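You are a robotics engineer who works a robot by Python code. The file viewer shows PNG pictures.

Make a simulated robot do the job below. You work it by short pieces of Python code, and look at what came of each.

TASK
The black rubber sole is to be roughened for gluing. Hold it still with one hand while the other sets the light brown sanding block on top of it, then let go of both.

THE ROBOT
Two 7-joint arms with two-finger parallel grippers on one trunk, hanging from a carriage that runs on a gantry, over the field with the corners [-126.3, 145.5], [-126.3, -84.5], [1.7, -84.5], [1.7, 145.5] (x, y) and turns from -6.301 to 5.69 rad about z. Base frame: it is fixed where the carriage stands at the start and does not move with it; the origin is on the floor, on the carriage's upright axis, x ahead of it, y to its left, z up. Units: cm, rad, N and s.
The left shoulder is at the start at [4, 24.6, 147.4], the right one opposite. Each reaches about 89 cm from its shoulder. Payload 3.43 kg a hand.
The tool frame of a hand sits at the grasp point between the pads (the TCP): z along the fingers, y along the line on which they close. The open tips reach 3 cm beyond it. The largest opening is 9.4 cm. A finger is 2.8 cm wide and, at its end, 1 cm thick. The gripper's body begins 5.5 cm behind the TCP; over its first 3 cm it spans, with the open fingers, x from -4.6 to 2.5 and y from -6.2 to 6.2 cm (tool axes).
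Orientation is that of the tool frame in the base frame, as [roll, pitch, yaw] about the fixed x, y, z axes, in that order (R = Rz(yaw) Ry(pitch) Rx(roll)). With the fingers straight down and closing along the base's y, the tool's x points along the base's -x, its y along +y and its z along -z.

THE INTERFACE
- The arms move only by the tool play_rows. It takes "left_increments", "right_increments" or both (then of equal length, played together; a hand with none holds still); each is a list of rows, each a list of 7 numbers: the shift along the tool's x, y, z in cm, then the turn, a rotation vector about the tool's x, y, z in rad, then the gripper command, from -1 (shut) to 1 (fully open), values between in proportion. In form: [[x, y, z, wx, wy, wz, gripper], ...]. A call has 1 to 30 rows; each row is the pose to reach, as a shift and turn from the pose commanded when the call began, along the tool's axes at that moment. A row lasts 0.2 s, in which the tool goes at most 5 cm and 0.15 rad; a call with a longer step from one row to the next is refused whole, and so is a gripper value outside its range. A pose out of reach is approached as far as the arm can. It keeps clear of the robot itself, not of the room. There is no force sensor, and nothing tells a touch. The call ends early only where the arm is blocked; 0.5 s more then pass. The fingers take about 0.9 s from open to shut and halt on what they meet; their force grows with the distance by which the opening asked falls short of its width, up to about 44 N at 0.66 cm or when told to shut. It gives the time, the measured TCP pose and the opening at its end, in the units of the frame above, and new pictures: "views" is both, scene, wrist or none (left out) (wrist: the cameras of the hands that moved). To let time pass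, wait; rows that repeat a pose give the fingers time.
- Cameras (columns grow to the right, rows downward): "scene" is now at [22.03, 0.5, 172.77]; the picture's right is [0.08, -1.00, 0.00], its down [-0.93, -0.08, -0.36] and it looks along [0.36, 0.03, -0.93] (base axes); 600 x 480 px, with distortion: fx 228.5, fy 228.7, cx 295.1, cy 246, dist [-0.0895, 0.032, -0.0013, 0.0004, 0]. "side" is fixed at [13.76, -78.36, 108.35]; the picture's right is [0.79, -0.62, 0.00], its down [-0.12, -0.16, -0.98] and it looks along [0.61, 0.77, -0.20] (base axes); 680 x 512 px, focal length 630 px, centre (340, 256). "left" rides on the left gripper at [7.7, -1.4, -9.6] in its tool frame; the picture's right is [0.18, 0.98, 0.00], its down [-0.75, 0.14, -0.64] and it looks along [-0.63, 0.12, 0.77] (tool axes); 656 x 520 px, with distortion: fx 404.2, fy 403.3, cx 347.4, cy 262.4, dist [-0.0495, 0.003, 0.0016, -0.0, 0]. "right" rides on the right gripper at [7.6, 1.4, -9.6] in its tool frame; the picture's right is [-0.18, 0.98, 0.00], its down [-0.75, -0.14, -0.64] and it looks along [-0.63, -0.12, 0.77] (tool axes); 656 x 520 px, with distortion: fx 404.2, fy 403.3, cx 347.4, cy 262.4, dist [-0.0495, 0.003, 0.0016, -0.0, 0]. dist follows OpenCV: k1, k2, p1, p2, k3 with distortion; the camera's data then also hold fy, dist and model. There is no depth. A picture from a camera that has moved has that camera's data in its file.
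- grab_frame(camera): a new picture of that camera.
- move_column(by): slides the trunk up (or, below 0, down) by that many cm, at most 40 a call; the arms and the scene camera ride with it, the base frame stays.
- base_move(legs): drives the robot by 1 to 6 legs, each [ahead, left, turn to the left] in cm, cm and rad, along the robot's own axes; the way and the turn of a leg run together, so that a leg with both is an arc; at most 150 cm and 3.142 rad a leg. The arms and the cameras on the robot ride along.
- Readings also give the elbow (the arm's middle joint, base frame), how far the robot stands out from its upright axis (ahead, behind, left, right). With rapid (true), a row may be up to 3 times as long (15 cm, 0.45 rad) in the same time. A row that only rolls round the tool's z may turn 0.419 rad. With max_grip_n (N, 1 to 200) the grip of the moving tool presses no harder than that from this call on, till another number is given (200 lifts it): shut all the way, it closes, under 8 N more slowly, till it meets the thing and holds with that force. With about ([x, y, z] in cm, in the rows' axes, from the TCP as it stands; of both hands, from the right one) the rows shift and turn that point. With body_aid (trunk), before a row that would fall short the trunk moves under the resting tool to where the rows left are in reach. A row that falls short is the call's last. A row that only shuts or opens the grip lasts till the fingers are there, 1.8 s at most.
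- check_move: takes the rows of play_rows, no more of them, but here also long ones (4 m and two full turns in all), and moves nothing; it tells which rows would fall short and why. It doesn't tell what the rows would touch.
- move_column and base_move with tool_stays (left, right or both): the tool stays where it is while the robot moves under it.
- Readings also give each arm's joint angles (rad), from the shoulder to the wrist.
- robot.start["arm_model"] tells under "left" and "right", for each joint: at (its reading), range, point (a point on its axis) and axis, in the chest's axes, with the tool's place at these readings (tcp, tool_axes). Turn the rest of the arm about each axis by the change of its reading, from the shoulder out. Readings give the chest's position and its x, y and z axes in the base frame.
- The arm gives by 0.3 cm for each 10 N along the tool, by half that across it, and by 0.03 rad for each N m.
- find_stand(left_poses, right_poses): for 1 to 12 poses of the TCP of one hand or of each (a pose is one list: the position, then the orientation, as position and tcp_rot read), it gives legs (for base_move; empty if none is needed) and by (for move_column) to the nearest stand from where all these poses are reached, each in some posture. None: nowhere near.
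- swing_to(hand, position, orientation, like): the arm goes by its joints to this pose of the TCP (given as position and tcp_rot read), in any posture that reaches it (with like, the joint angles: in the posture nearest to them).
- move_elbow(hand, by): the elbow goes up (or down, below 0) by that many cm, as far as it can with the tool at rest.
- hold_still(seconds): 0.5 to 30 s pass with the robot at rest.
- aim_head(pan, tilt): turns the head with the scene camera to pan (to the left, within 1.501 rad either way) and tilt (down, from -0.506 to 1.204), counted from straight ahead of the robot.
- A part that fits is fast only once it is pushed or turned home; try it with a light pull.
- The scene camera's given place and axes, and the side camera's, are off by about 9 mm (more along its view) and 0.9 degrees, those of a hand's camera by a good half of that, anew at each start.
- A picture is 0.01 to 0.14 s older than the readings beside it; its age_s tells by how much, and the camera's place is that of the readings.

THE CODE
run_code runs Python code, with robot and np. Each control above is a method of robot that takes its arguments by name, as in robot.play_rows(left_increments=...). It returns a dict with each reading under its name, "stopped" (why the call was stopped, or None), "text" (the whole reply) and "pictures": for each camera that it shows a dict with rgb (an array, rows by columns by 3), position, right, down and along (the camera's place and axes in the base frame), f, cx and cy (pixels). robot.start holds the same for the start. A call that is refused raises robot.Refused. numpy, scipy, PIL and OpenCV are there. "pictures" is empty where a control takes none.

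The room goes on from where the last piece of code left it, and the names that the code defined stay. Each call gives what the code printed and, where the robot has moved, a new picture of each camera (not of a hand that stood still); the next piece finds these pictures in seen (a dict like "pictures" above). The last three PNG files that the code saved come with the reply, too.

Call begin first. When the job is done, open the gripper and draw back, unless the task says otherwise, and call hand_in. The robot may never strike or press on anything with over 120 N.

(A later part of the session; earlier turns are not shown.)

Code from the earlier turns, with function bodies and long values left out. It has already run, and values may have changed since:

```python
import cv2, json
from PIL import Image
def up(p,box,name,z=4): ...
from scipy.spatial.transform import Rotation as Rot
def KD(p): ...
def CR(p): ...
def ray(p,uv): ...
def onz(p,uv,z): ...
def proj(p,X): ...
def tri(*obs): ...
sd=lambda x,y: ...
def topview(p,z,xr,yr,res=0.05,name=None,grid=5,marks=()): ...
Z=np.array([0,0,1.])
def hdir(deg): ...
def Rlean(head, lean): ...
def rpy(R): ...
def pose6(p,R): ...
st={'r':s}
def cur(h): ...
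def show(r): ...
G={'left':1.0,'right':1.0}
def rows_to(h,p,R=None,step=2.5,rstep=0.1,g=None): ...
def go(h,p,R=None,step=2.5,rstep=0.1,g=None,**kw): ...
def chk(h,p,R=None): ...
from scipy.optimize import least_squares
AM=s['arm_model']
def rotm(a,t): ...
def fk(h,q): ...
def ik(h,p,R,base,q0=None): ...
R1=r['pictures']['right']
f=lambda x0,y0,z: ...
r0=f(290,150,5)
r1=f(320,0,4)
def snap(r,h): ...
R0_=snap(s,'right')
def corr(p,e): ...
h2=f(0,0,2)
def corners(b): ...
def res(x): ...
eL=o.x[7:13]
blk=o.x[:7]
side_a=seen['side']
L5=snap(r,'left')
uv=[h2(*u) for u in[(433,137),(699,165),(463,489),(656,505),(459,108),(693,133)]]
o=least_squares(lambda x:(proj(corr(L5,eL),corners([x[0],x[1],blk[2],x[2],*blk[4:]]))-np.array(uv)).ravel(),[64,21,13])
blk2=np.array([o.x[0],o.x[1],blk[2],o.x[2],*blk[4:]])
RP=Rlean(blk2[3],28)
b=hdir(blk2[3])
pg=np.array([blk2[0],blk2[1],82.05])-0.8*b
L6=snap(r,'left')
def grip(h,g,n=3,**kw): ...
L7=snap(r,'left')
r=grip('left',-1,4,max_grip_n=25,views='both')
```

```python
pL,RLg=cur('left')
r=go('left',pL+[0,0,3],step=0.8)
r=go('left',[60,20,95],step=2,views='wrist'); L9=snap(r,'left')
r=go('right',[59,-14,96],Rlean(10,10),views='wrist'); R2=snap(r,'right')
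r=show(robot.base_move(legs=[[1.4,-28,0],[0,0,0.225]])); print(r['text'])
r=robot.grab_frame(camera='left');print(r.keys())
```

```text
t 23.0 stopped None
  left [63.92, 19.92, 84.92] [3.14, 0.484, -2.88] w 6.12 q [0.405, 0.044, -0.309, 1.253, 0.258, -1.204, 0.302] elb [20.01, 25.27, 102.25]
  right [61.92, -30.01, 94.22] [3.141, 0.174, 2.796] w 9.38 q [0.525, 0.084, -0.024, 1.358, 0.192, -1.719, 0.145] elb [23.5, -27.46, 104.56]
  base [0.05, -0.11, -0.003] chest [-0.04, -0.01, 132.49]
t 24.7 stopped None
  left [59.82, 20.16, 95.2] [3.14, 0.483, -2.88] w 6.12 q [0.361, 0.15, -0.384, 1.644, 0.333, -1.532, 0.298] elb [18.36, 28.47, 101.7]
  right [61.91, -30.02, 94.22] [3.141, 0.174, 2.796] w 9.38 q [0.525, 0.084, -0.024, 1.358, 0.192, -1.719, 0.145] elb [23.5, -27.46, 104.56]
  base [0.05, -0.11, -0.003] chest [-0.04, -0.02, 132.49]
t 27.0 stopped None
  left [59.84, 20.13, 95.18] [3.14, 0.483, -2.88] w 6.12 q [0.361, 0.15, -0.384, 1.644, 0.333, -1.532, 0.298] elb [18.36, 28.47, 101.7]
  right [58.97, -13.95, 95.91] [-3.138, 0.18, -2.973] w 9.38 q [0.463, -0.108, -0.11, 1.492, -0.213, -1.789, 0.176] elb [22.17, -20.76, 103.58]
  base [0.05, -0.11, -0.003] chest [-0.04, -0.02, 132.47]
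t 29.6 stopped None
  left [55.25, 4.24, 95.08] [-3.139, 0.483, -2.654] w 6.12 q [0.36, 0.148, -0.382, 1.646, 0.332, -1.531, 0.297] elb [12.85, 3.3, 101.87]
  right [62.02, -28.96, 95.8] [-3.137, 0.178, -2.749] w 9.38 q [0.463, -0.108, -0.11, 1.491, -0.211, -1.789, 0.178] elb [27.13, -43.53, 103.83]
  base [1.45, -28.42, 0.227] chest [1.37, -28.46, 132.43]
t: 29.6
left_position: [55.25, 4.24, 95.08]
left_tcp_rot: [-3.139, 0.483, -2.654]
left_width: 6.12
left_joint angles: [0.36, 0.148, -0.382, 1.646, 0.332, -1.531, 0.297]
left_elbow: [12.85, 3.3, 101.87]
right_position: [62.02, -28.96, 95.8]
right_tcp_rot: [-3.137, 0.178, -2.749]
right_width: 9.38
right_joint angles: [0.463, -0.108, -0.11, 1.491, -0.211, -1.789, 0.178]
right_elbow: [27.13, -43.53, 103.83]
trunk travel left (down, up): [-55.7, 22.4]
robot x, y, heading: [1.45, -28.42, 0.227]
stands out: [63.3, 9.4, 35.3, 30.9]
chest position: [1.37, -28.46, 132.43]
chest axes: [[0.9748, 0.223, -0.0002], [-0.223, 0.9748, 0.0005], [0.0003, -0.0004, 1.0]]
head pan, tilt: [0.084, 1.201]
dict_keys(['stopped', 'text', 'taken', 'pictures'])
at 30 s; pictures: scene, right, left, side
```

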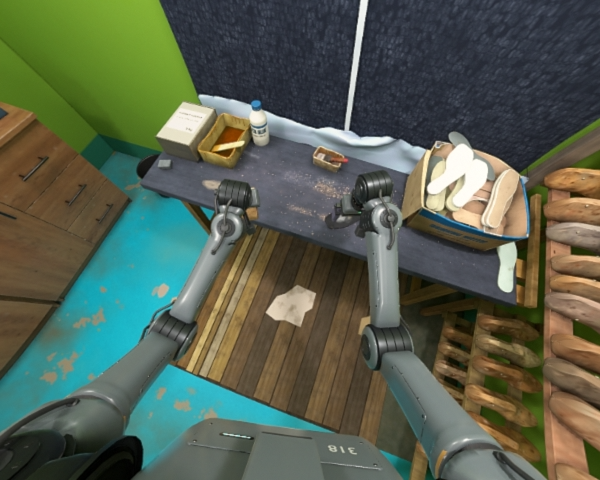

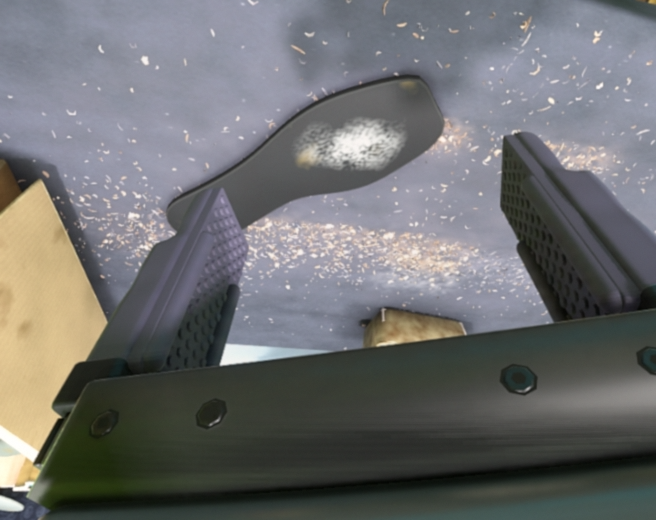

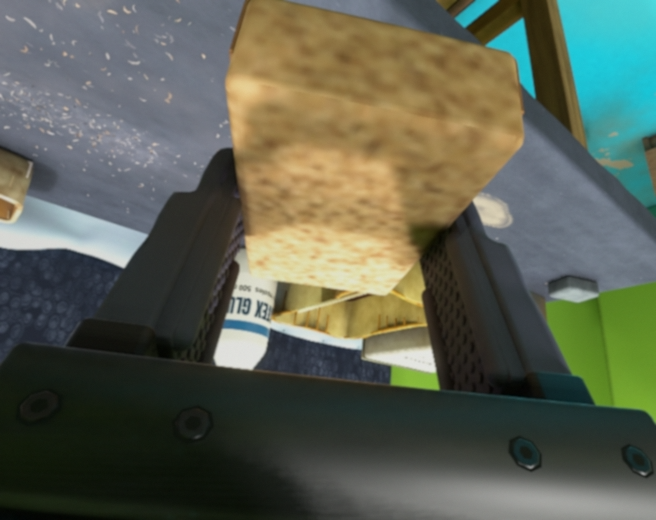

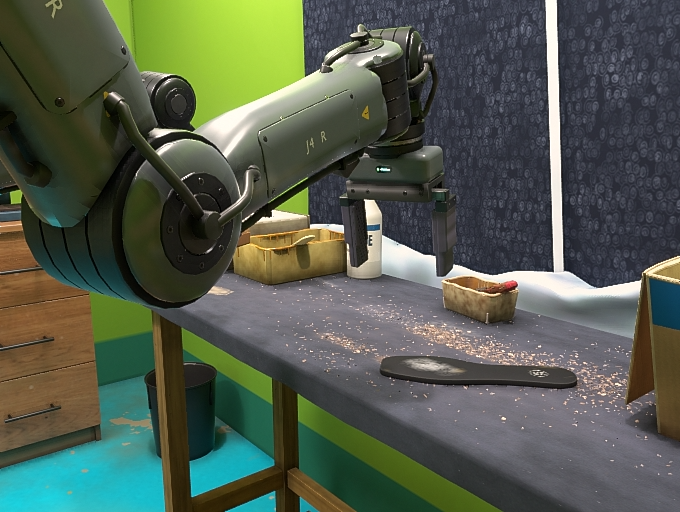

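```python
R3=dict(seen['right']); R3['tp'],R3['tR']=cur('right')
r=go('right',[69,-33,90],Rlean(45,3),views='wrist'); R4=snap(r,'right')
r=show(robot.move_column(by=-8,tool_stays='both'))
r=go('right',[73,-33,89],Rlean(90,0),views='wrist'); R5=snap(r,'right')
Image.fromarray(R4['rgb']).save('a.png')
```

```text
t 31.0 stopped None
  left [55.29, 4.2, 95.08] [-3.141, 0.483, -2.654] w 6.12 q [0.361, 0.15, -0.386, 1.644, 0.333, -1.532, 0.3] elb [13.06, 3.32, 102.0]
  right [69.03, -33.02, 89.94] [-3.141, 0.053, -2.354] w 9.38 q [0.709, -0.042, 0.019, 0.951, -0.374, -1.62, -0.178] elb [33.93, -44.55, 108.66]
  base [1.45, -28.42, 0.227] chest [1.38, -28.49, 132.43]
t 32.4 stopped None
  left [55.32, 4.29, 95.19] [-3.141, 0.484, -2.654] w 6.12 q [0.41, 0.168, -0.384, 1.712, 0.298, -1.644, 0.328] elb [14.45, 4.39, 98.43]
  right [69.17, -33.01, 90.12] [-3.138, 0.055, -2.359] w 9.38 q [0.723, -0.068, 0.07, 1.052, -0.424, -1.74, -0.154] elb [34.34, -44.13, 104.74]
  base [1.45, -28.42, 0.227] chest [1.38, -28.5, 128.09]
t 34.4 stopped None
  left [55.27, 4.19, 95.17] [-3.141, 0.483, -2.654] w 6.12 q [0.41, 0.168, -0.384, 1.712, 0.298, -1.644, 0.328] elb [14.45, 4.39, 98.43]
  right [72.69, -32.91, 88.78] [3.138, 0.002, -1.571] w 9.38 q [0.997, 0.012, -0.017, 0.538, -0.637, -1.529, -0.709] elb [40.25, -45.13, 112.43]
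  base [1.45, -28.42, 0.227] chest [1.36, -28.5, 128.09]
at 34 s; pictures: scene, right, side, a.png
```

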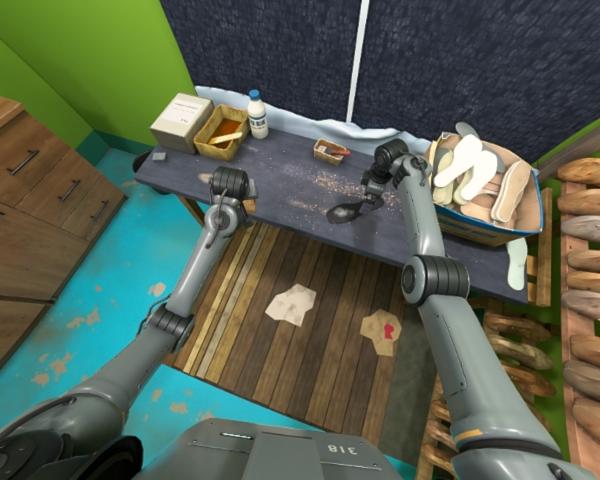

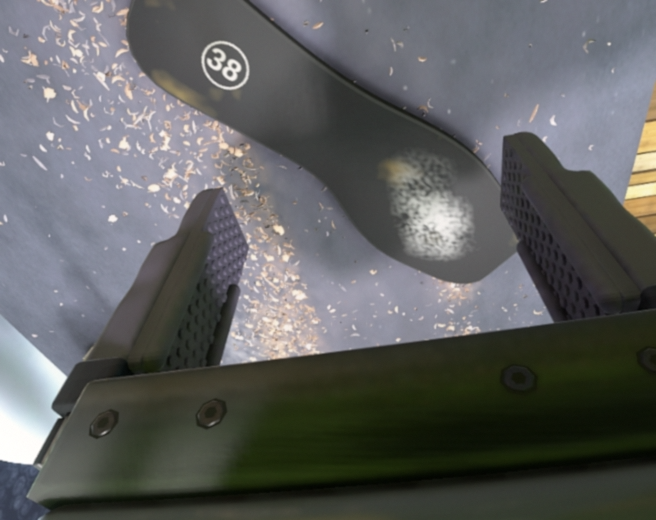

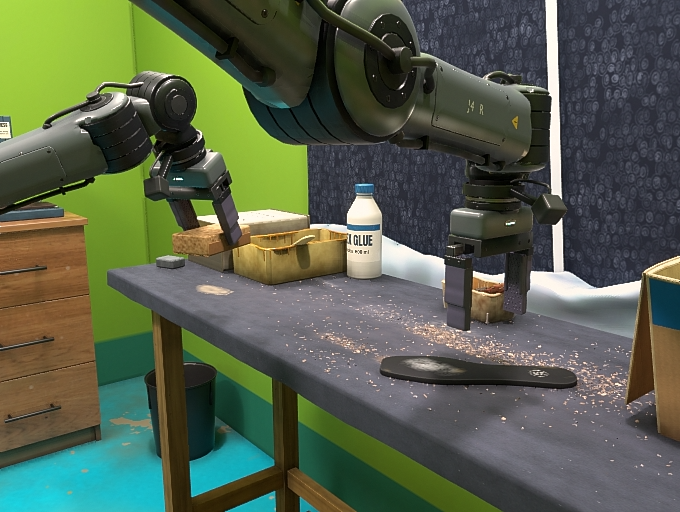

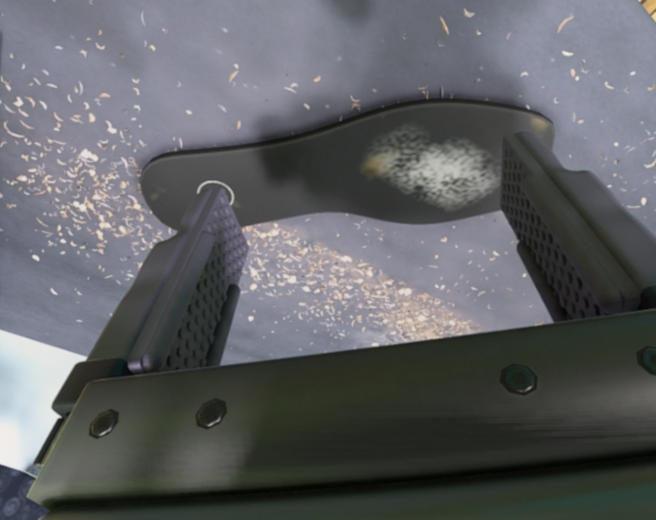

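```python
RR=Rlean(132.4,-8)
r=go('right',[74,-33,87],RR,views='wrist'); R6=snap(r,'right')
r=show(robot.move_column(by=-12,tool_stays='both')); print(r['text'])
```

```text
t 36.5 stopped None
  left [55.28, 4.19, 95.17] [-3.141, 0.483, -2.654] w 6.12 q [0.41, 0.168, -0.384, 1.712, 0.298, -1.642, 0.328] elb [14.45, 4.39, 98.43]
  right [74.14, -33.05, 87.12] [3.139, -0.138, -0.825] w 9.38 q [1.112, 0.024, -0.312, 0.316, -0.654, -1.3, -1.321] elb [41.6, -44.57, 115.91]
  base [1.45, -28.42, 0.227] chest [1.37, -28.5, 128.09]
t 38.9 stopped None
  left [55.3, 4.2, 95.19] [-3.141, 0.484, -2.654] w 6.12 q [0.602, 0.18, -0.384, 1.812, 0.302, -1.929, 0.307] elb [19.42, 6.06, 89.99]
  right [74.16, -33.06, 87.15] [3.14, -0.136, -0.828] w 9.38 q [1.168, 0.019, -0.033, 0.517, -1.058, -1.663, -1.038] elb [42.43, -45.03, 105.56]
  base [1.45, -28.42, 0.227] chest [1.41, -28.56, 116.12]
t: 38.9
left_position: [55.3, 4.2, 95.19]
left_tcp_rot: [-3.141, 0.484, -2.654]
left_width: 6.12
left_joint angles: [0.602, 0.18, -0.384, 1.812, 0.302, -1.929, 0.307]
left_elbow: [19.42, 6.06, 89.99]
right_position: [74.16, -33.06, 87.15]
right_tcp_rot: [3.14, -0.136, -0.828]
right_width: 9.38
right_joint angles: [1.168, 0.019, -0.033, 0.517, -1.058, -1.663, -1.038]
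right_elbow: [42.43, -45.03, 105.56]
trunk travel left (down, up): [-39.3, 38.8]
robot x, y, heading: [1.45, -28.42, 0.227]
stands out: [76.1, 9.4, 36.3, 30.6]
chest position: [1.41, -28.56, 116.12]
chest axes: [[0.9749, 0.2228, 0.0], [-0.2228, 0.9749, 0.0], [0.0, 0.0, 1.0]]
head pan, tilt: [0.082, 1.201]
at 39 s; pictures: scene, right, side
```

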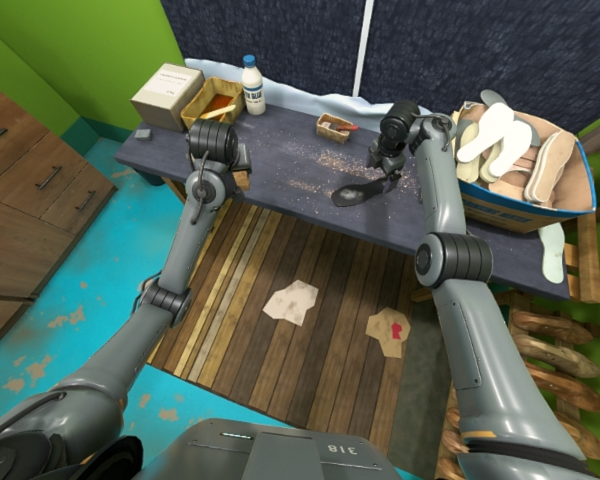

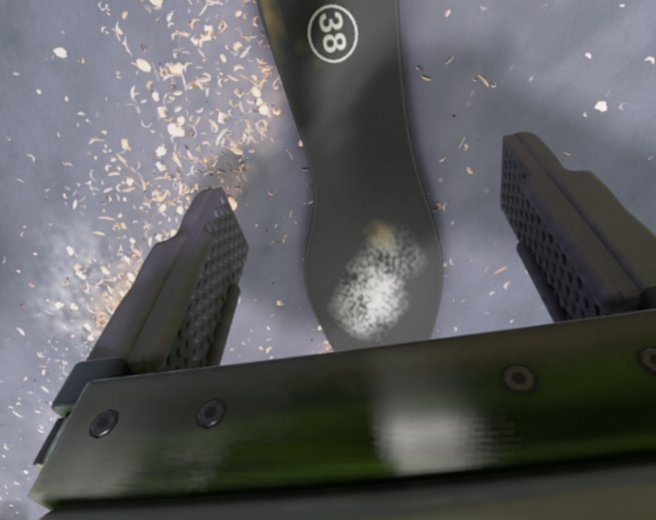

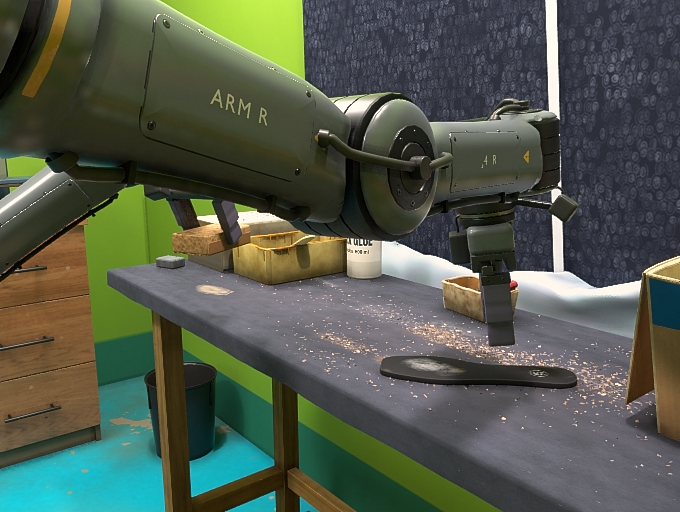

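```python
R7=dict(robot.grab_frame(camera='right')['pictures']['right']); R7['tp'],R7['tR']=cur('right')
views=[R0_,R1,R3,R4,R5,R6]
mask=np.full((520,656),255,np.uint8)
cv2.fillPoly(mask,[np.array([(0,520),(0,400),(45,380),(150,235),(195,180),(230,180),(256,250),(238,355),(545,315),(495,215),(495,125),(535,122),(656,215),(656,520)])],0)
xr,yr,rs=(56,92),(-50,-10),0.05
sift=cv2.SIFT_create(contrastThreshold=0.02)
feats=[]
for p in views:
    im=topview(p,78.0,xr,yr,rs,grid=0); pm=dict(p);pm['rgb']=mask; m=topview(pm,78.0,xr,yr,rs,grid=0)
    m=cv2.erode((m>250).astype('u1')*255,np.ones((15,15)))
    g=cv2.GaussianBlur(cv2.cvtColor(im,cv2.COLOR_RGB2GRAY),(0,0),1.2)
    feats.append((g,m))
def w2(c,r): return np.array([xr[1]-r*rs,yr[1]-c*rs,78.0])
sole_poly=np.array([(82.5,-36),(80,-41.5),(76,-40),(69,-33.5),(62,-24),(65,-19),(70,-20),(75,-26),(77,-31)])
matches=[]
for i in range(len(views)):
  for j in range(i+1,len(views)):
    gi,mi=feats[i];gj,mj=feats[j]
    pts=cv2.goodFeaturesToTrack(gi,120,0.05,25,mask=mi&mj)
    if pts is None: continue
    n=0
    for c,rw in pts[:,0].astype(int):
        X=w2(c,rw)
        if cv2.pointPolygonTest(sole_poly.astype('f4'),(float(X[0]),float(X[1])),True)>-1.2: continue
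        T,S=20,50
        if min(c,rw)<S or c>gi.shape[1]-S-1 or rw>gi.shape[0]-S-1: continue
        if mi[rw-T:rw+T+1,c-T:c+T+1].min()==0: continue
        cc=cv2.matchTemplate(gj[rw-S:rw+S+1,c-S:c+S+1],gi[rw-T:rw+T+1,c-T:c+T+1],cv2.TM_CCOEFF_NORMED)
        _,mx,_,lc=cv2.minMaxLoc(cc)
        if mx>0.85:
            c2,r2=c+lc[0]-(S-T),rw+lc[1]-(S-T)
            matches.append((i,j,proj(views[i],X)[0],proj(views[j],w2(c2,r2))[0]));n+=1
    print(i,j,n,end='; ')
def nrm(p,uv):
    K,D=KD(p); n=cv2.undistortPointsIter(np.array([uv],float),K,D,None,None,(3,50,1e-9))[:,0]; return np.c_[n,np.ones(len(n))]
I=np.array([m[0] for m in matches]);J=np.array([m[1] for m in matches])
NI=np.array([nrm(R1,[m[2]])[0] for m in matches]);NJ=np.array([nrm(R1,[m[3]])[0] for m in matches])
tipsR=[(222,188),(248,247),(503,136),(501,206)]
def resR(x):
    e=x[:6];zt=x[6];hw,hx,tz=x[7:10];dv=x[10:].reshape(-1,6)
    cs=[corr(corr(p,e),d) for p,d in zip(views,dv)]
    O=np.array([c['position'] for c in cs]);C=np.array([CR(c) for c in cs])
    def hit(I,N):
        d=np.einsum('nij,nj->ni',C[I],N); return (O[I]+d*((zt-O[I,2])/d[:,2])[:,None])[:,:2]
    out=((hit(I,NI)-hit(J,NJ))/0.1).ravel()
    t=(proj(corr(R0_,e),[R0_['tp']+R0_['tR']@np.array([xx,y,tz]) for y in(-hw,hw) for xx in (hx,-hx)])-np.array(tipsR)).ravel()/1.5
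    return np.r_[out,t,e[:3]/.35,e[3:]/.007,(hw-4.85)/.1,(hx-1.4)/.05,(tz-3.1)/.15,(dv[:,:3]/.05).ravel(),(dv[:,3:]/.002).ravel()]
o=least_squares(resR,np.r_[np.zeros(6),78,4.8,1.4,3,np.zeros(6*len(views))],loss='soft_l1')
print('\n',o.x[:10].round(3),np.median(abs(o.fun[:2*len(matches)])))
print(np.sqrt(np.diag(np.linalg.inv(o.jac.T@o.jac)))[:10].round(3))
eR=o.x[:6]; zt=o.x[6]
print('logo',tri((corr(R0_,eR),r0(298,813)),(corr(R1,eR),r1(222,1001)),(corr(R5,eR),(225.5,65)),(corr(R7,eR),(332,33))))
topview(corr(R1,eR),78.9,(60,85),(-43,-17),0.03,'a.png',grid=2);
topview(corr(R5,eR),78.9,(60,85),(-43,-17),0.03,'b.png',grid=2);
chk('right',[77,-35.2,81.7],RR)
```

```text
0 1 34; 0 2 48; 0 3 33; 0 4 11; 0 5 4; 1 2 47; 1 3 48; 1 4 25; 1 5 16; 2 3 60; 2 4 33; 2 5 28; 3 4 16; 3 5 18; 4 5 5; 
 [-4.6100e-01  1.8400e-01  4.1200e-01  1.0000e-03 -6.0000e-03  1.1000e-02
  7.7885e+01  4.8540e+00  1.3650e+00  3.0520e+00] 0.16271701543868033
[0.05  0.098 0.145 0.001 0.003 0.003 0.159 0.047 0.029 0.145]
logo (array([ 78.12, -36.92,  78.57]), [0.07, 0.07, 0.07, 0.12])
every row is in reach
at 39 s; pictures: scene, side, a.png, b.png
```

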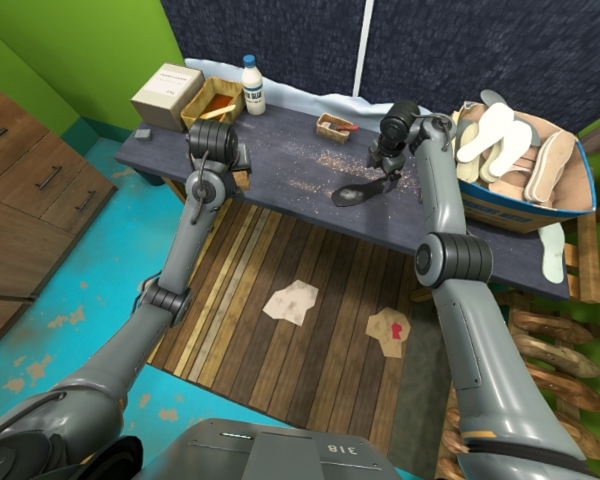

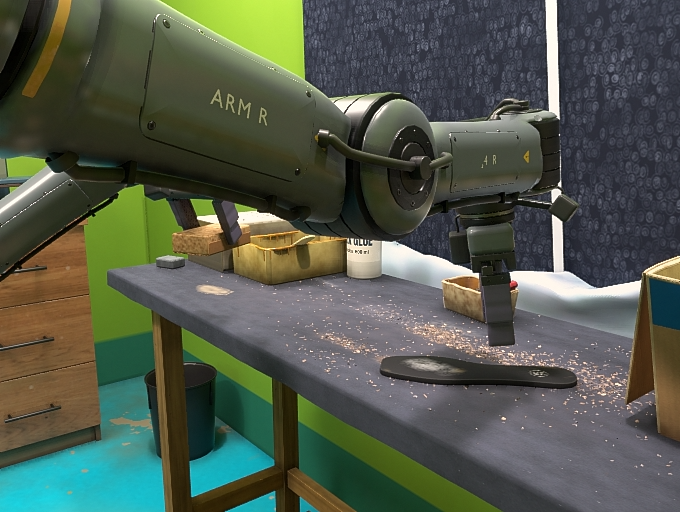

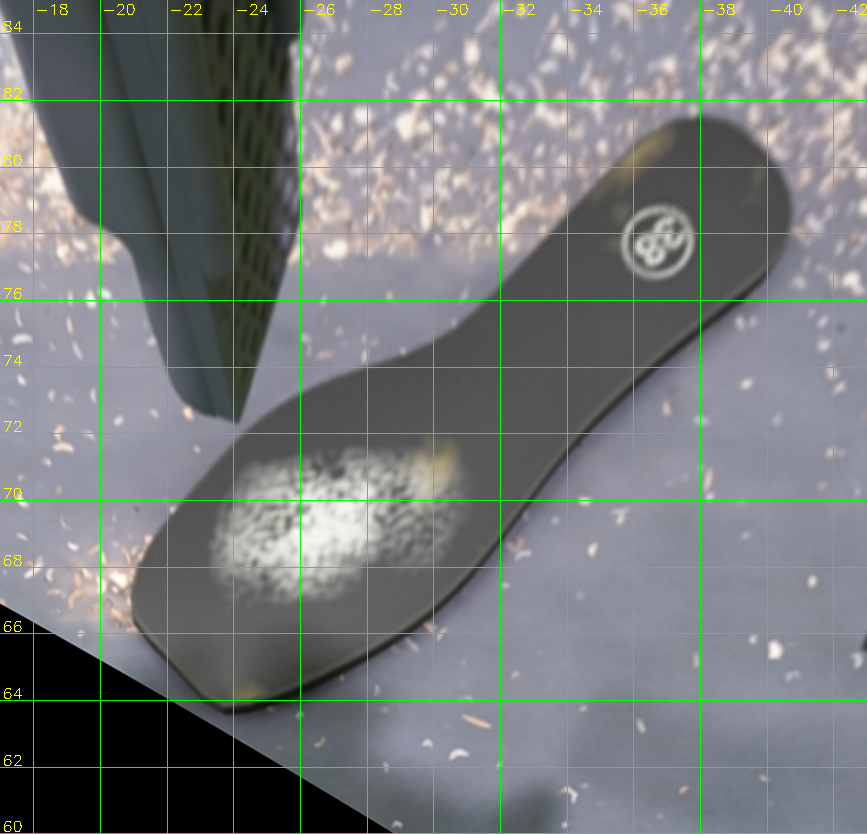

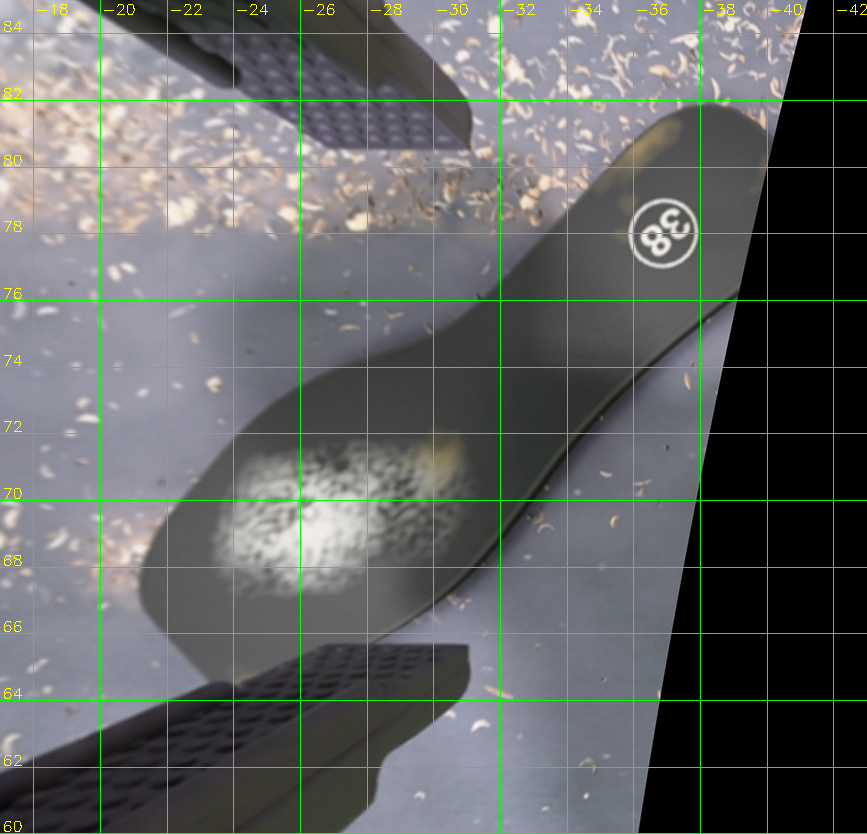

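```python
a=hdir(-47.8)
RL=Rlean(-47.8,27.7)
chk('left',[60,-9,88],RL)
r=go('left',[60,-9,88],RL,views='wrist')
r=go('right',[74,-33,84.5],Rlean(132.2,-3),views='wrist')
r=show(robot.move_column(by=-8,tool_stays='both'))
RR=Rlean(132.2,-2)
chk('right',[77.3,-36,81.0],RR)
chk('left',[68.8,-26.5,82.6],RL)
```

```text
left hand would fall short: row 4, 5, 6, 7, 8, 9, 10 (row 4: the arm would meet the robot's body; short by 1.5 cm and 0.14 rad; another posture of the arm reaches the last pose; with body_aid the robot looks for a place from which the rows are in reach)
t 41.4 stopped None
  left [56.93, -0.07, 92.99] [3.141, 0.483, -3.078] w 6.12 q [0.538, -0.248, 0.126, 1.751, -0.695, -1.854, 0.422] elb [20.44, -6.73, 89.4]
  right [74.19, -33.05, 86.98] [3.14, -0.136, -0.828] w 9.38 q [1.168, 0.019, -0.033, 0.515, -1.058, -1.663, -1.038] elb [42.39, -44.95, 105.75]
  base [1.45, -28.42, 0.227] chest [1.48, -28.45, 115.99]
t: 41.4
left_position: [56.93, -0.07, 92.99]
left_tcp_rot: [3.141, 0.483, -3.078]
left_width: 6.12
left_joint angles: [0.538, -0.248, 0.126, 1.751, -0.695, -1.854, 0.422]
left_elbow: [20.44, -6.73, 89.4]
left hand out of reach, approached as far as the arm can: row 5 (row 5: the arm would meet the robot's body; short by 0.6 cm and 0.052 rad)
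right_position: [74.19, -33.05, 86.98]
right_tcp_rot: [3.14, -0.136, -0.828]
right_width: 9.38
right_joint angles: [1.168, 0.019, -0.033, 0.515, -1.058, -1.663, -1.038]
right_elbow: [42.39, -44.95, 105.75]
left joints allow a turn about the tool's z of: [0.0, -3.84]
trunk travel left (down, up): [-39.3, 38.8]
robot x, y, heading: [1.45, -28.42, 0.227]
stands out: [76.1, 9.4, 31.6, 30.6]
chest position: [1.48, -28.45, 115.99]
chest axes: [[0.9749, 0.2228, -0.0001], [-0.2228, 0.9749, 0.0002], [0.0001, -0.0001, 1.0]]
head pan, tilt: [0.082, 1.201]
t 42.0 stopped None
  left [56.93, -0.08, 92.98] [3.141, 0.483, -3.076] w 6.12 q [0.538, -0.248, 0.124, 1.751, -0.695, -1.854, 0.422] elb [20.44, -6.73, 89.4]
  right [73.89, -32.95, 84.48] [-3.14, -0.06, -0.839] w 9.38 q [1.168, 0.028, -0.03, 0.443, -0.986, -1.587, -1.108] elb [42.61, -45.09, 105.45]
  base [1.45, -28.42, 0.227] chest [1.49, -28.47, 115.99]
t 42.5 stopped None
  left [56.93, -0.07, 92.96] [3.141, 0.483, -3.076] w 6.12 q [0.538, -0.248, 0.124, 1.751, -0.695, -1.854, 0.422] elb [20.44, -6.73, 89.4]
  right [73.89, -32.91, 84.49] [-3.14, -0.06, -0.837] w 9.38 q [1.166, 0.028, -0.03, 0.445, -0.988, -1.588, -1.107] elb [42.61, -45.09, 105.45]
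  base [1.45, -28.42, 0.227] chest [1.5, -28.46, 115.99]
every row is in reach
left hand would fall short: row 3, 4, 5, 6, 7, 8 (row 3: the arm would meet the robot's body; short by 0.5 cm and 0.017 rad; another posture of the arm reaches the last pose; with body_aid the robot looks for a place from which the rows are in reach)
at 43 s; pictures: scene, right, left, side
```

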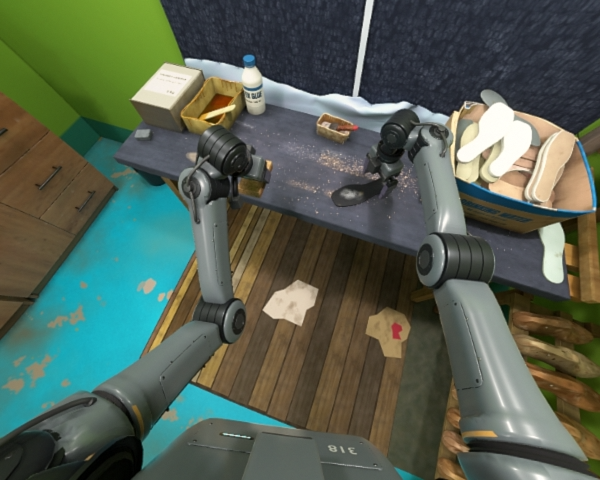

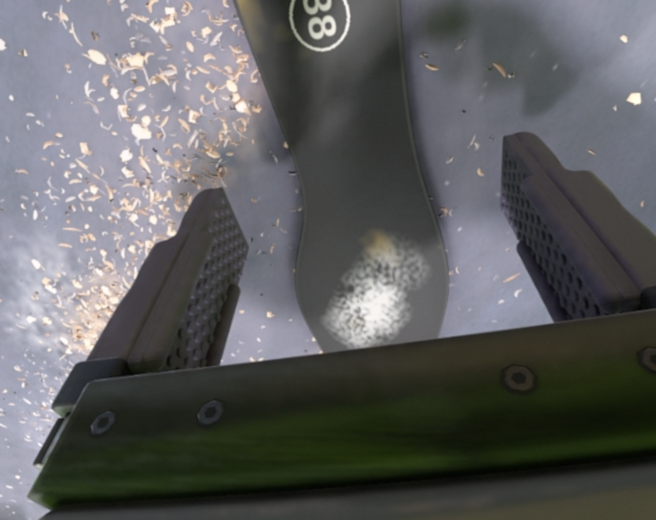

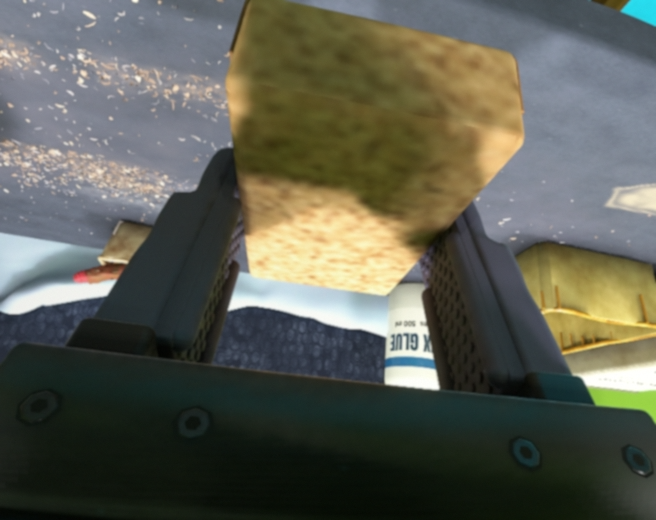

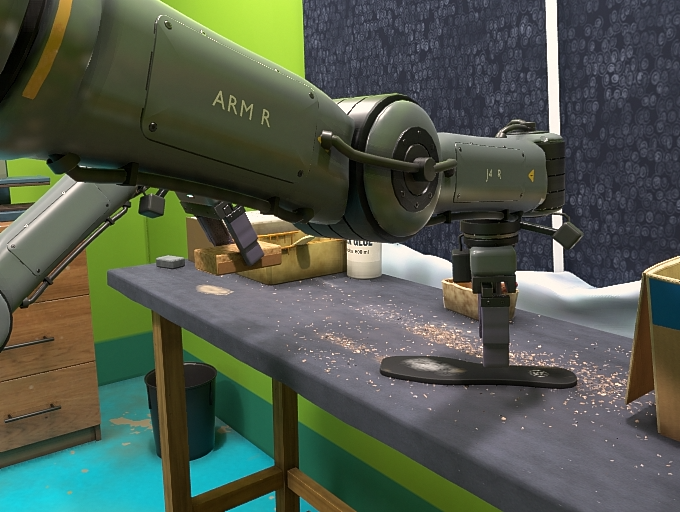

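```python
r=show(robot.move_elbow(hand='left',by=6)); print(r['text'])
chk('left',[62,-12,87],RL)
chk('left',[68.8,-26.5,82.6],RL)
```

```text
t 43.2 stopped None
  left [56.72, -0.07, 92.82] [-3.14, 0.484, -3.076] w 6.12 q [0.559, -0.29, 0.192, 1.733, -0.85, -1.873, 0.515] elb [21.01, -7.92, 89.92]
  right [73.89, -32.95, 84.49] [-3.137, -0.053, -0.838] w 9.38 q [1.168, 0.03, -0.021, 0.443, -0.991, -1.587, -1.107] elb [42.48, -45.26, 105.49]
  base [1.45, -28.42, 0.227] chest [1.49, -28.47, 115.94]
t: 43.2
left_position: [56.72, -0.07, 92.82]
left_tcp_rot: [-3.14, 0.484, -3.076]
left_width: 6.12
left_joint angles: [0.559, -0.29, 0.192, 1.733, -0.85, -1.873, 0.515]
left_elbow: [21.01, -7.92, 89.92]
left hand out of reach, approached as far as the arm can: row 1
right_position: [73.89, -32.95, 84.49]
right_tcp_rot: [-3.137, -0.053, -0.838]
right_width: 9.38
right_joint angles: [1.168, 0.03, -0.021, 0.443, -0.991, -1.587, -1.107]
right_elbow: [42.48, -45.26, 105.49]
trunk travel left (down, up): [-39.3, 38.8]
robot x, y, heading: [1.45, -28.42, 0.227]
stands out: [75.9, 9.4, 31.7, 31.5]
chest position: [1.49, -28.47, 115.94]
chest axes: [[0.9749, 0.2228, 0.0], [-0.2228, 0.9749, -0.0001], [0.0, 0.0001, 1.0]]
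head pan, tilt: [0.082, 1.201]
left hand would fall short: row 1, 2, 3, 4, 5, 6, 7 (row 1: the arm would meet the robot's body; short by 2.0 cm and 0.122 rad; another posture of the arm reaches the last pose; with body_aid the robot looks for a place from which the rows are in reach)
left hand would fall short: row 4, 5, 6, 7, 8 (row 4: the arm would meet the robot's body; short by 3.6 cm and 0.105 rad; another posture of the arm reaches the last pose; with body_aid the robot looks for a place from which the rows are in reach)
at 43 s; pictures: scene, side
```

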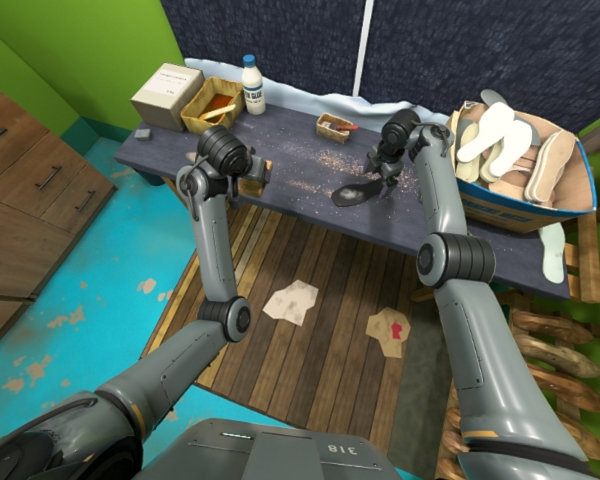

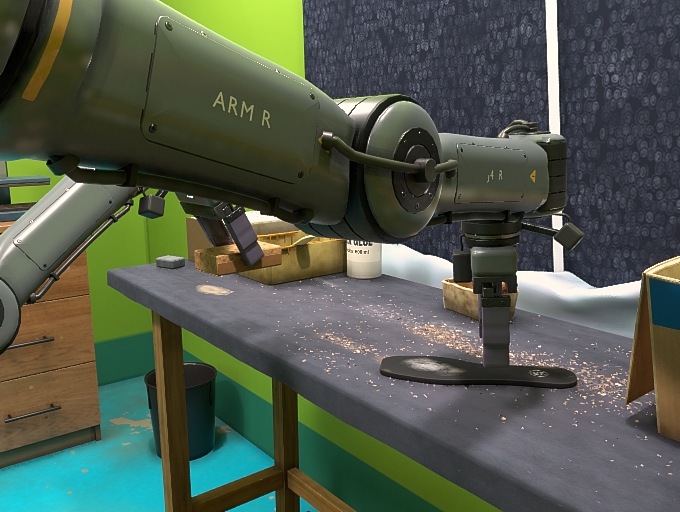

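```python
base=(1.49,-28.47,0.2247,115.95)
for p,R in (([68.8,-26.5,82.6],RL),([68.8,-26.5,87],RL),([62,-12,90],RL),([60,-4,93],Rlean(-25,27.7))):
    print(p)
    for j3 in (-0.4,-0.8,-1.2,-1.6):
        e,q,pt=ik('left',p,R,base,[1.0,0.1,j3,1.0,0.2,-0.9,0]); print('  ',e,q,pt[3])
```

```text
[68.8, -26.5, 82.6]
   0.0 [ 0.96 -0.35 -0.19  0.62 -0.67 -1.16  0.01] [ 29.6  -9.3 100.4]
   0.0 [ 0.98 -0.34 -0.21  0.6  -0.71 -1.13  0.06] [ 30.   -8.9 100.9]
   0.0 [ 1.21 -0.29 -0.61  0.32 -0.96 -0.7   0.48] [ 32.4  -8.  107.1]
   0.0 [ 1.46 -0.27 -1.86  0.46 -0.87  0.29  1.4 ] [ 33.3  -8.3 111.6]
[68.8, -26.5, 87]
   0.0 [ 1.02 -0.35 -0.16  0.65 -0.82 -1.22  0.16] [ 30.5  -9.  102. ]
   0.0 [ 1.02 -0.35 -0.16  0.65 -0.82 -1.22  0.16] [ 30.5  -9.  102. ]
   0.0 [ 1.28 -0.28 -0.68  0.37 -1.09 -0.67  0.65] [ 33.   -7.4 109.2]
   0.0 [ 1.36 -0.29 -0.92  0.31 -1.12 -0.43  0.78] [ 33.3  -8.3 111.1]
[62, -12, 90]
   0.0 [ 0.67 -0.35 -0.11  1.38  0.63 -1.8  -1.38] [ 24.2 -10.3  93.1]
   2.36 [ 0.87 -0.35  0.37  1.05 -1.42 -1.66  0.3 ] [28.  -8.  97.3]
   2.36 [ 0.87 -0.35  0.37  1.05 -1.42 -1.66  0.3 ] [28.  -8.  97.3]
   0.0 [ 1.34  0.33 -1.22  1.22 -1.27 -0.18  1.27] [ 29.6  11.7 109.5]
[60, -4, 93]
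   0.0 [ 0.61 -0.22 -0.1   1.62  0.39 -1.83 -0.84] [22.4 -6.2 90.6]
   0.0 [ 0.62 -0.19 -0.14  1.61  0.51 -1.84 -0.92] [22.6 -5.5 90.7]
   0.0 [ 0.63 -0.17 -0.18  1.59  0.63 -1.85 -1.  ] [22.9 -4.8 90.9]
   0.0 [ 0.65 -0.15 -0.22  1.58  0.75 -1.86 -1.08] [23.2 -4.1 91.1]
at 43 s; pictures: none, as the robot has not moved
```

```python
rng=np.random.default_rng(0)
def family(h,p,R,base,j5s=np.arange(-1.4,1.41,0.35),tries=5):
    bx,by,hd,cz=base; B=rotm(Z,hd); o=np.array([bx,by,cz]); pl=B.T@(np.array(p)-o); Rl=B.T@R
    rg=np.array(AM[h]['range']); idx=[0,1,2,3,5,6]; out=[]
    for j5 in j5s:
        for t in range(tries):
            def F(x):
                q=np.insert(x,4,j5); a_,b_,_=fk(h,q); return np.r_[a_-pl,20*Rot.from_matrix(Rl.T@b_).as_rotvec()]
            x0=np.array([rng.uniform(.6,1.7),rng.uniform(-.2,.5),rng.uniform(-2.3,.5),rng.uniform(.5,1.4),rng.uniform(-1.6,1),rng.uniform(-1.5,1.5)])
            r_=least_squares(F,x0,bounds=(rg[idx,0],rg[idx,1]),max_nfev=25)
            if np.linalg.norm(r_.fun)<0.05:
                q=np.insert(r_.x,4,j5)
                if not any(np.abs(q-u).max()<.05 for u in out): out.append(q); print('  ',q.round(2),(fk(h,q)[2][3]@B.T+o).round(1))
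    return out
print('final');F1=family('left',[68.8,-26.5,82.6],RL,base)
print('wait');F2=family('left',[63,-14,90],RL,base)
```

```text
final
   [ 1.53 -0.25 -2.1   0.6  -0.7   0.41  1.66] [ 33.6  -7.1 113.2]
   [ 0.98 -0.34 -0.2   0.6  -0.7  -1.14  0.04] [ 29.9  -9.1 100.8]
   [ 1.65 -0.28 -2.46  0.74 -0.35  0.52  2.06] [ 33.7  -7.2 116.1]
wait
   [ 1.21  0.2  -0.93  1.1  -1.4  -0.42  1.14] [ 30.4   7.8 105.9]
   [ 1.54  0.3  -1.6   1.23 -1.05  0.05  1.45] [ 30.7  10.8 115. ]
   [ 1.97  0.14 -2.41  1.36 -0.35  0.38  1.99] [ 30.6   6.2 126.9]
   [ 0.71 -0.38 -0.13  1.31  0.7  -1.76 -1.41] [ 24.9 -11.2  94.1]
   [ 0.77 -0.36 -0.19  1.23  1.05 -1.78 -1.7 ] [ 26.2 -10.5  95.5]
   [ 0.86 -0.36 -0.23  1.1   1.4  -1.81 -2.  ] [ 27.8 -10.1  97.6]
at 43 s; pictures: none, as the robot has not moved
```

```python
chk('left',[58,7,91],Rlean(25,27.7))
r=go('left',[58,7,91],Rlean(25,27.7))
print(r['left_joint angles'])
```

```text
every row is in reach
t 44.4 stopped None
  left [58.23, 7.07, 90.79] [-3.138, 0.485, -2.706] w 6.12 q [0.576, -0.026, 0.031, 1.641, -0.642, -1.78, 0.792] elb [20.34, 0.41, 89.24]
  right [73.86, -32.94, 84.49] [-3.137, -0.053, -0.839] w 9.38 q [1.166, 0.028, -0.019, 0.445, -0.995, -1.588, -1.105] elb [42.56, -45.58, 105.46]
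  base [1.45, -28.42, 0.227] chest [1.5, -28.47, 115.97]
[0.576, -0.026, 0.031, 1.641, -0.642, -1.78, 0.792]
at 44 s; pictures: scene, left, side
```

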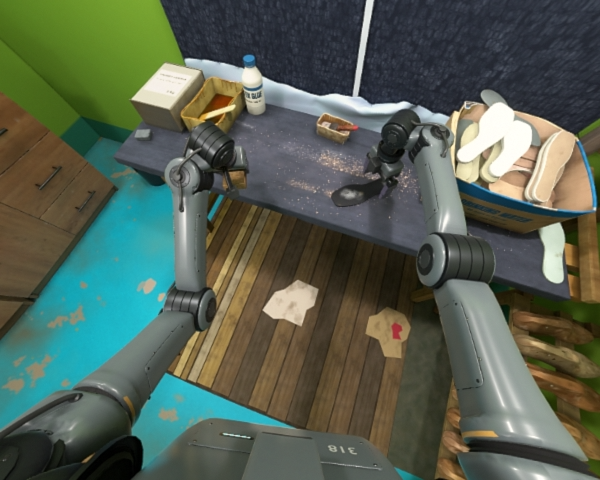

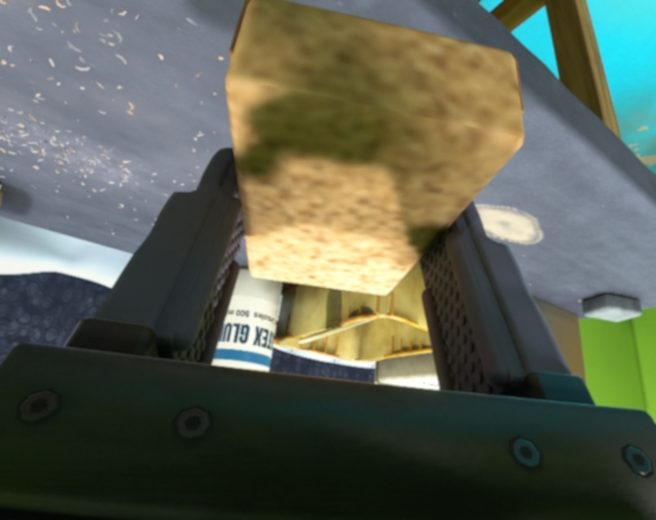

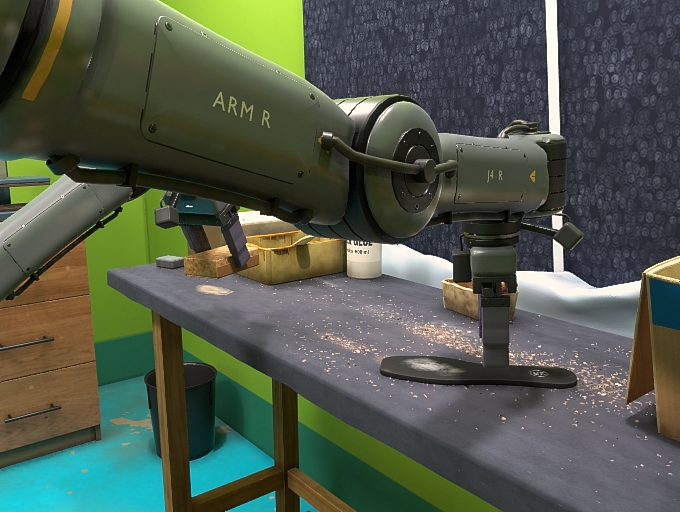

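```python
B=rotm(Z,base[2]);o_=np.array([base[0],base[1],base[3]])
qn=np.array(st['r']['left_joint angles'])
Rw=Rlean(-20,27.7); pw=[58,0,93]
F3=family('left',pw,Rw,base,j5s=[-1.3,-1.15,-1.0,-.8],tries=6)
for qB in F3:
    if qB[1]>0.3:
        print('path to',qB.round(2))
        for t in np.linspace(0,1,7):
            p_,R_,pt=fk('left',qn+(qB-qn)*t); print('   ',(B@p_+o_).round(1),(B@R_[:,2]).round(2),(B@R_[:,1]).round(2))
```

```text
[ 1.38  0.65 -1.25  1.57 -1.3  -0.29  1.8 ] [ 23.6  20.5 111.5]
   [ 1.56  0.68 -1.53  1.6  -1.15 -0.17  1.88] [ 23.4  21.  115.8]
   [ 1.73  0.66 -1.79  1.63 -1.   -0.07  1.97] [ 23.3  20.8 119.9]
   [ 1.93  0.6  -2.1   1.66 -0.8   0.04  2.09] [ 23.5  19.3 124.9]
path to [ 1.38  0.65 -1.25  1.57 -1.3  -0.29  1.8 ]
    [58.2  7.1 90.9] [ 0.42  0.19 -0.89] [-0.42  0.91 -0.  ]
    [64.1  2.8 98.6] [ 0.68  0.2  -0.7 ] [-0.27  0.96  0.02]
    [ 66.8  -2.5 103.1] [ 0.82  0.09 -0.56] [-0.07  1.    0.06]
    [ 67.2  -6.8 103.8] [ 0.85 -0.05 -0.53] [0.13 0.98 0.12]
    [ 65.7  -8.  101.2] [ 0.78 -0.16 -0.6 ] [0.3  0.95 0.13]
    [62.6 -5.6 97. ] [ 0.64 -0.19 -0.75] [0.38 0.92 0.09]
    [58.  0. 93.] [ 0.44 -0.16 -0.89] [0.34 0.94 0.  ]
path to [ 1.56  0.68 -1.53  1.6  -1.15 -0.17  1.88]
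    [58.2  7.1 90.9] [ 0.42  0.19 -0.89] [-0.42  0.91 -0.  ]
    [ 64.8   1.2 100.4] [ 0.72  0.19 -0.67] [-0.25  0.97  0.01]
    [ 67.5  -5.7 105.8] [ 0.86  0.06 -0.5 ] [-0.03  1.    0.07]
    [ 67.4 -10.8 106.1] [ 0.88 -0.11 -0.47] [0.19 0.97 0.13]
    [ 65.8 -11.6 102.5] [ 0.8  -0.21 -0.57] [0.35 0.92 0.15]
    [62.8 -7.6 97.4] [ 0.65 -0.21 -0.73] [0.42 0.9  0.1 ]
    [58.  0. 93.] [ 0.44 -0.16 -0.89] [0.34 0.94 0.  ]
path to [ 1.73  0.66 -1.79  1.63 -1.   -0.07  1.97]
    [58.2  7.1 90.9] [ 0.42  0.19 -0.89] [-0.42  0.91 -0.  ]
    [ 65.4  -0.6 102.2] [ 0.75  0.18 -0.64] [-0.23  0.97 -0.  ]
    [ 67.8  -9.3 108.3] [ 0.89  0.02 -0.45] [0.01 1.   0.06]
    [ 67.2 -15.2 108.1] [ 0.89 -0.17 -0.42] [0.25 0.96 0.14]
    [ 65.5 -15.5 103.4] [ 0.8  -0.26 -0.54] [0.41 0.9  0.17]
    [62.7 -9.8 97.5] [ 0.65 -0.24 -0.72] [0.45 0.88 0.11]
    [58. -0. 93.] [ 0.44 -0.16 -0.89] [0.34 0.94 0.  ]
path to [ 1.93  0.6  -2.1   1.66 -0.8   0.04  2.09]
    [58.2  7.1 90.9] [ 0.42  0.19 -0.89] [-0.42  0.91 -0.  ]
    [ 66.   -3.1 104.3] [ 0.78  0.15 -0.6 ] [-0.21  0.98 -0.02]
    [ 67.6 -14.2 111. ] [ 0.92 -0.05 -0.38] [0.07 1.   0.04]
    [ 66.3 -21.3 109.8] [ 0.9  -0.26 -0.36] [0.32 0.94 0.14]
    [ 64.6 -20.9 103.7] [ 0.79 -0.34 -0.51] [0.48 0.86 0.17]
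    [ 62.4 -12.8  97.1] [ 0.64 -0.28 -0.72] [0.5  0.86 0.11]
    [58.  0. 93.] [ 0.44 -0.16 -0.89] [ 0.34  0.94 -0.  ]
at 44 s; pictures: none, as the robot has not moved
```

```python
r=show(robot.swing_to(hand='left',position=pw,orientation=[float(v) for v in rpy(Rw)],like=[1.5,0.67,-1.44,1.59,-1.2,-0.21,1.85]))
chk('left',[63,-14,88],RL)
chk('left',[68.8,-26.5,82.6],RL)
```

```text
Traceback (most recent call last):
  File "code26", line 2, in <module>
    r=show(robot.swing_to(hand='left',position=pw,orientation=[float(v) for v in rpy(Rw)],like=[1.5,0.67,-1.44,1.59,-1.2,-0.21,1.85]))
           ~~~~~~~~~~~~~~^^^^^^^^^^^^^^^^^^^^^^^^^^^^^^^^^^^^^^^^^^^^^^^^^^^^^^^^^^^^^^^^^^^^^^^^^^^^^^^^^^^^^^^^^^^^^^^^^^^^^^^^^^^^
Refused: it found no way there; nothing moved
at 44 s; pictures: scene, side
```

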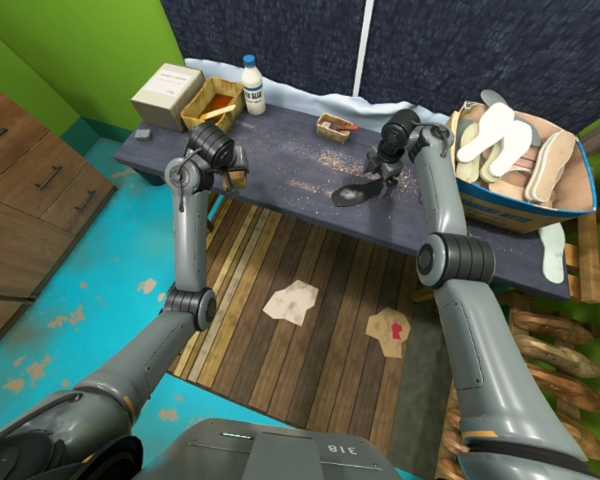

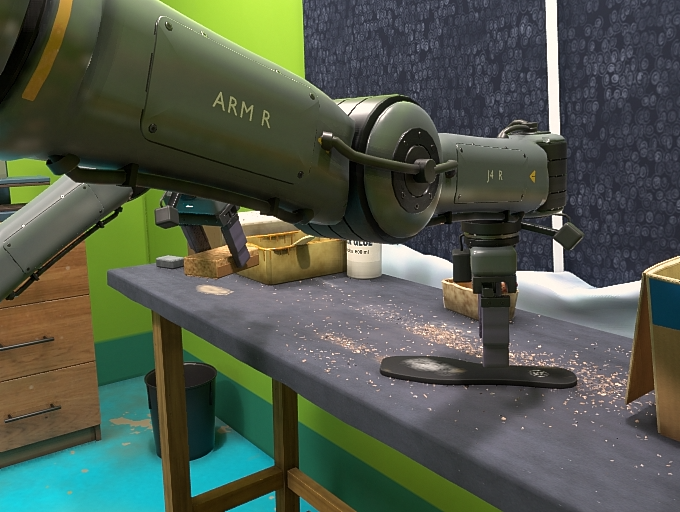

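```python
Rw=Rlean(10,27.7); pw=[60,10,98]
F3=family('left',pw,Rw,base,j5s=[-1.4,-1.3,-1.2],tries=6)
c=[q for q in F3 if q[1]>0.3]
for qB in c:
    print('path to',qB.round(2))
    for t in np.linspace(0,1,7):
        p_,R_,pt=fk('left',qn+(qB-qn)*t); print('   ',(B@p_+o_).round(1),(B@R_[:,2]).round(2),(B@R_[:,1]).round(2))
qB=min(c,key=lambda q:abs(q[4]+1.3))
try:
    r=show(robot.swing_to(hand='left',position=pw,orientation=[float(v) for v in rpy(Rw)],like=[float(v) for v in qB]))
    chk('left',[63,-14,88],RL)
    chk('left',[68.8,-26.5,82.6],RL)
except robot.Refused as e: print(e)
```

```text
[ 1.55  0.68 -1.34  1.42 -1.4  -0.35  2.19] [ 23.3  21.1 116.1]
   [ 1.68  0.69 -1.55  1.45 -1.3  -0.24  2.25] [ 22.9  21.3 119. ]
   [ 0.87 -0.25  0.52  1.48 -1.2  -1.98  0.71] [28.  -4.3 96.7]
   [ 1.8   0.68 -1.75  1.48 -1.2  -0.15  2.31] [ 22.6  21.1 121.8]
path to [ 1.55  0.68 -1.34  1.42 -1.4  -0.35  2.19]
    [58.2  7.1 90.9] [ 0.42  0.19 -0.89] [-0.42  0.91 -0.  ]
    [64.5  2.9 99.1] [ 0.68  0.22 -0.7 ] [-0.3   0.95  0.  ]
    [ 67.6  -1.8 104. ] [ 0.81  0.13 -0.57] [-0.15  0.99  0.03]
    [ 68.3  -4.4 104.8] [ 0.84  0.03 -0.55] [-0.    1.    0.05]
    [ 67.4  -3.2 102.9] [ 0.78 -0.01 -0.63] [0.07 1.   0.06]
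    [ 64.7   2.  100.1] [ 0.65  0.01 -0.76] [0.02 1.   0.03]
    [60. 10. 98.] [ 0.46  0.08 -0.89] [-0.17  0.98  0.  ]
path to [ 1.68  0.69 -1.55  1.45 -1.3  -0.24  2.25]
    [58.2  7.1 90.9] [ 0.42  0.19 -0.89] [-0.42  0.91 -0.  ]
    [ 65.1   1.6 100.5] [ 0.7   0.21 -0.68] [-0.28  0.96 -0.  ]
    [ 68.   -4.4 105.8] [ 0.84  0.1  -0.53] [-0.11  0.99  0.03]
    [ 68.6  -7.6 106.3] [ 0.86 -0.01 -0.51] [0.05 1.   0.06]
    [ 67.6  -6.  103.6] [ 0.79 -0.05 -0.61] [0.12 0.99 0.07]
    [ 65.    0.5 100.3] [ 0.66 -0.   -0.75] [0.05 1.   0.04]
    [60. 10. 98.] [ 0.46  0.08 -0.89] [-0.17  0.98 -0.  ]
path to [ 1.8   0.68 -1.75  1.48 -1.2  -0.15  2.31]
    [58.2  7.1 90.9] [ 0.42  0.19 -0.89] [-0.42  0.91 -0.  ]
    [6.550e+01 1.000e-01 1.017e+02] [ 0.73  0.2  -0.66] [-0.27  0.96 -0.01]
    [ 68.3  -7.2 107.5] [ 0.87  0.07 -0.49] [-0.07  1.    0.02]
    [ 68.6 -11.  107.5] [ 0.88 -0.06 -0.47] [0.11 0.99 0.07]
    [ 67.6  -8.9 104.1] [ 0.8  -0.1  -0.59] [0.18 0.98 0.08]
    [ 65.1  -1.1 100.2] [ 0.66 -0.02 -0.75] [0.09 1.   0.05]
    [60. 10. 98.] [ 0.46  0.08 -0.89] [-0.17  0.98 -0.  ]
it found no way there; nothing moved
at 44 s; pictures: scene, side
```

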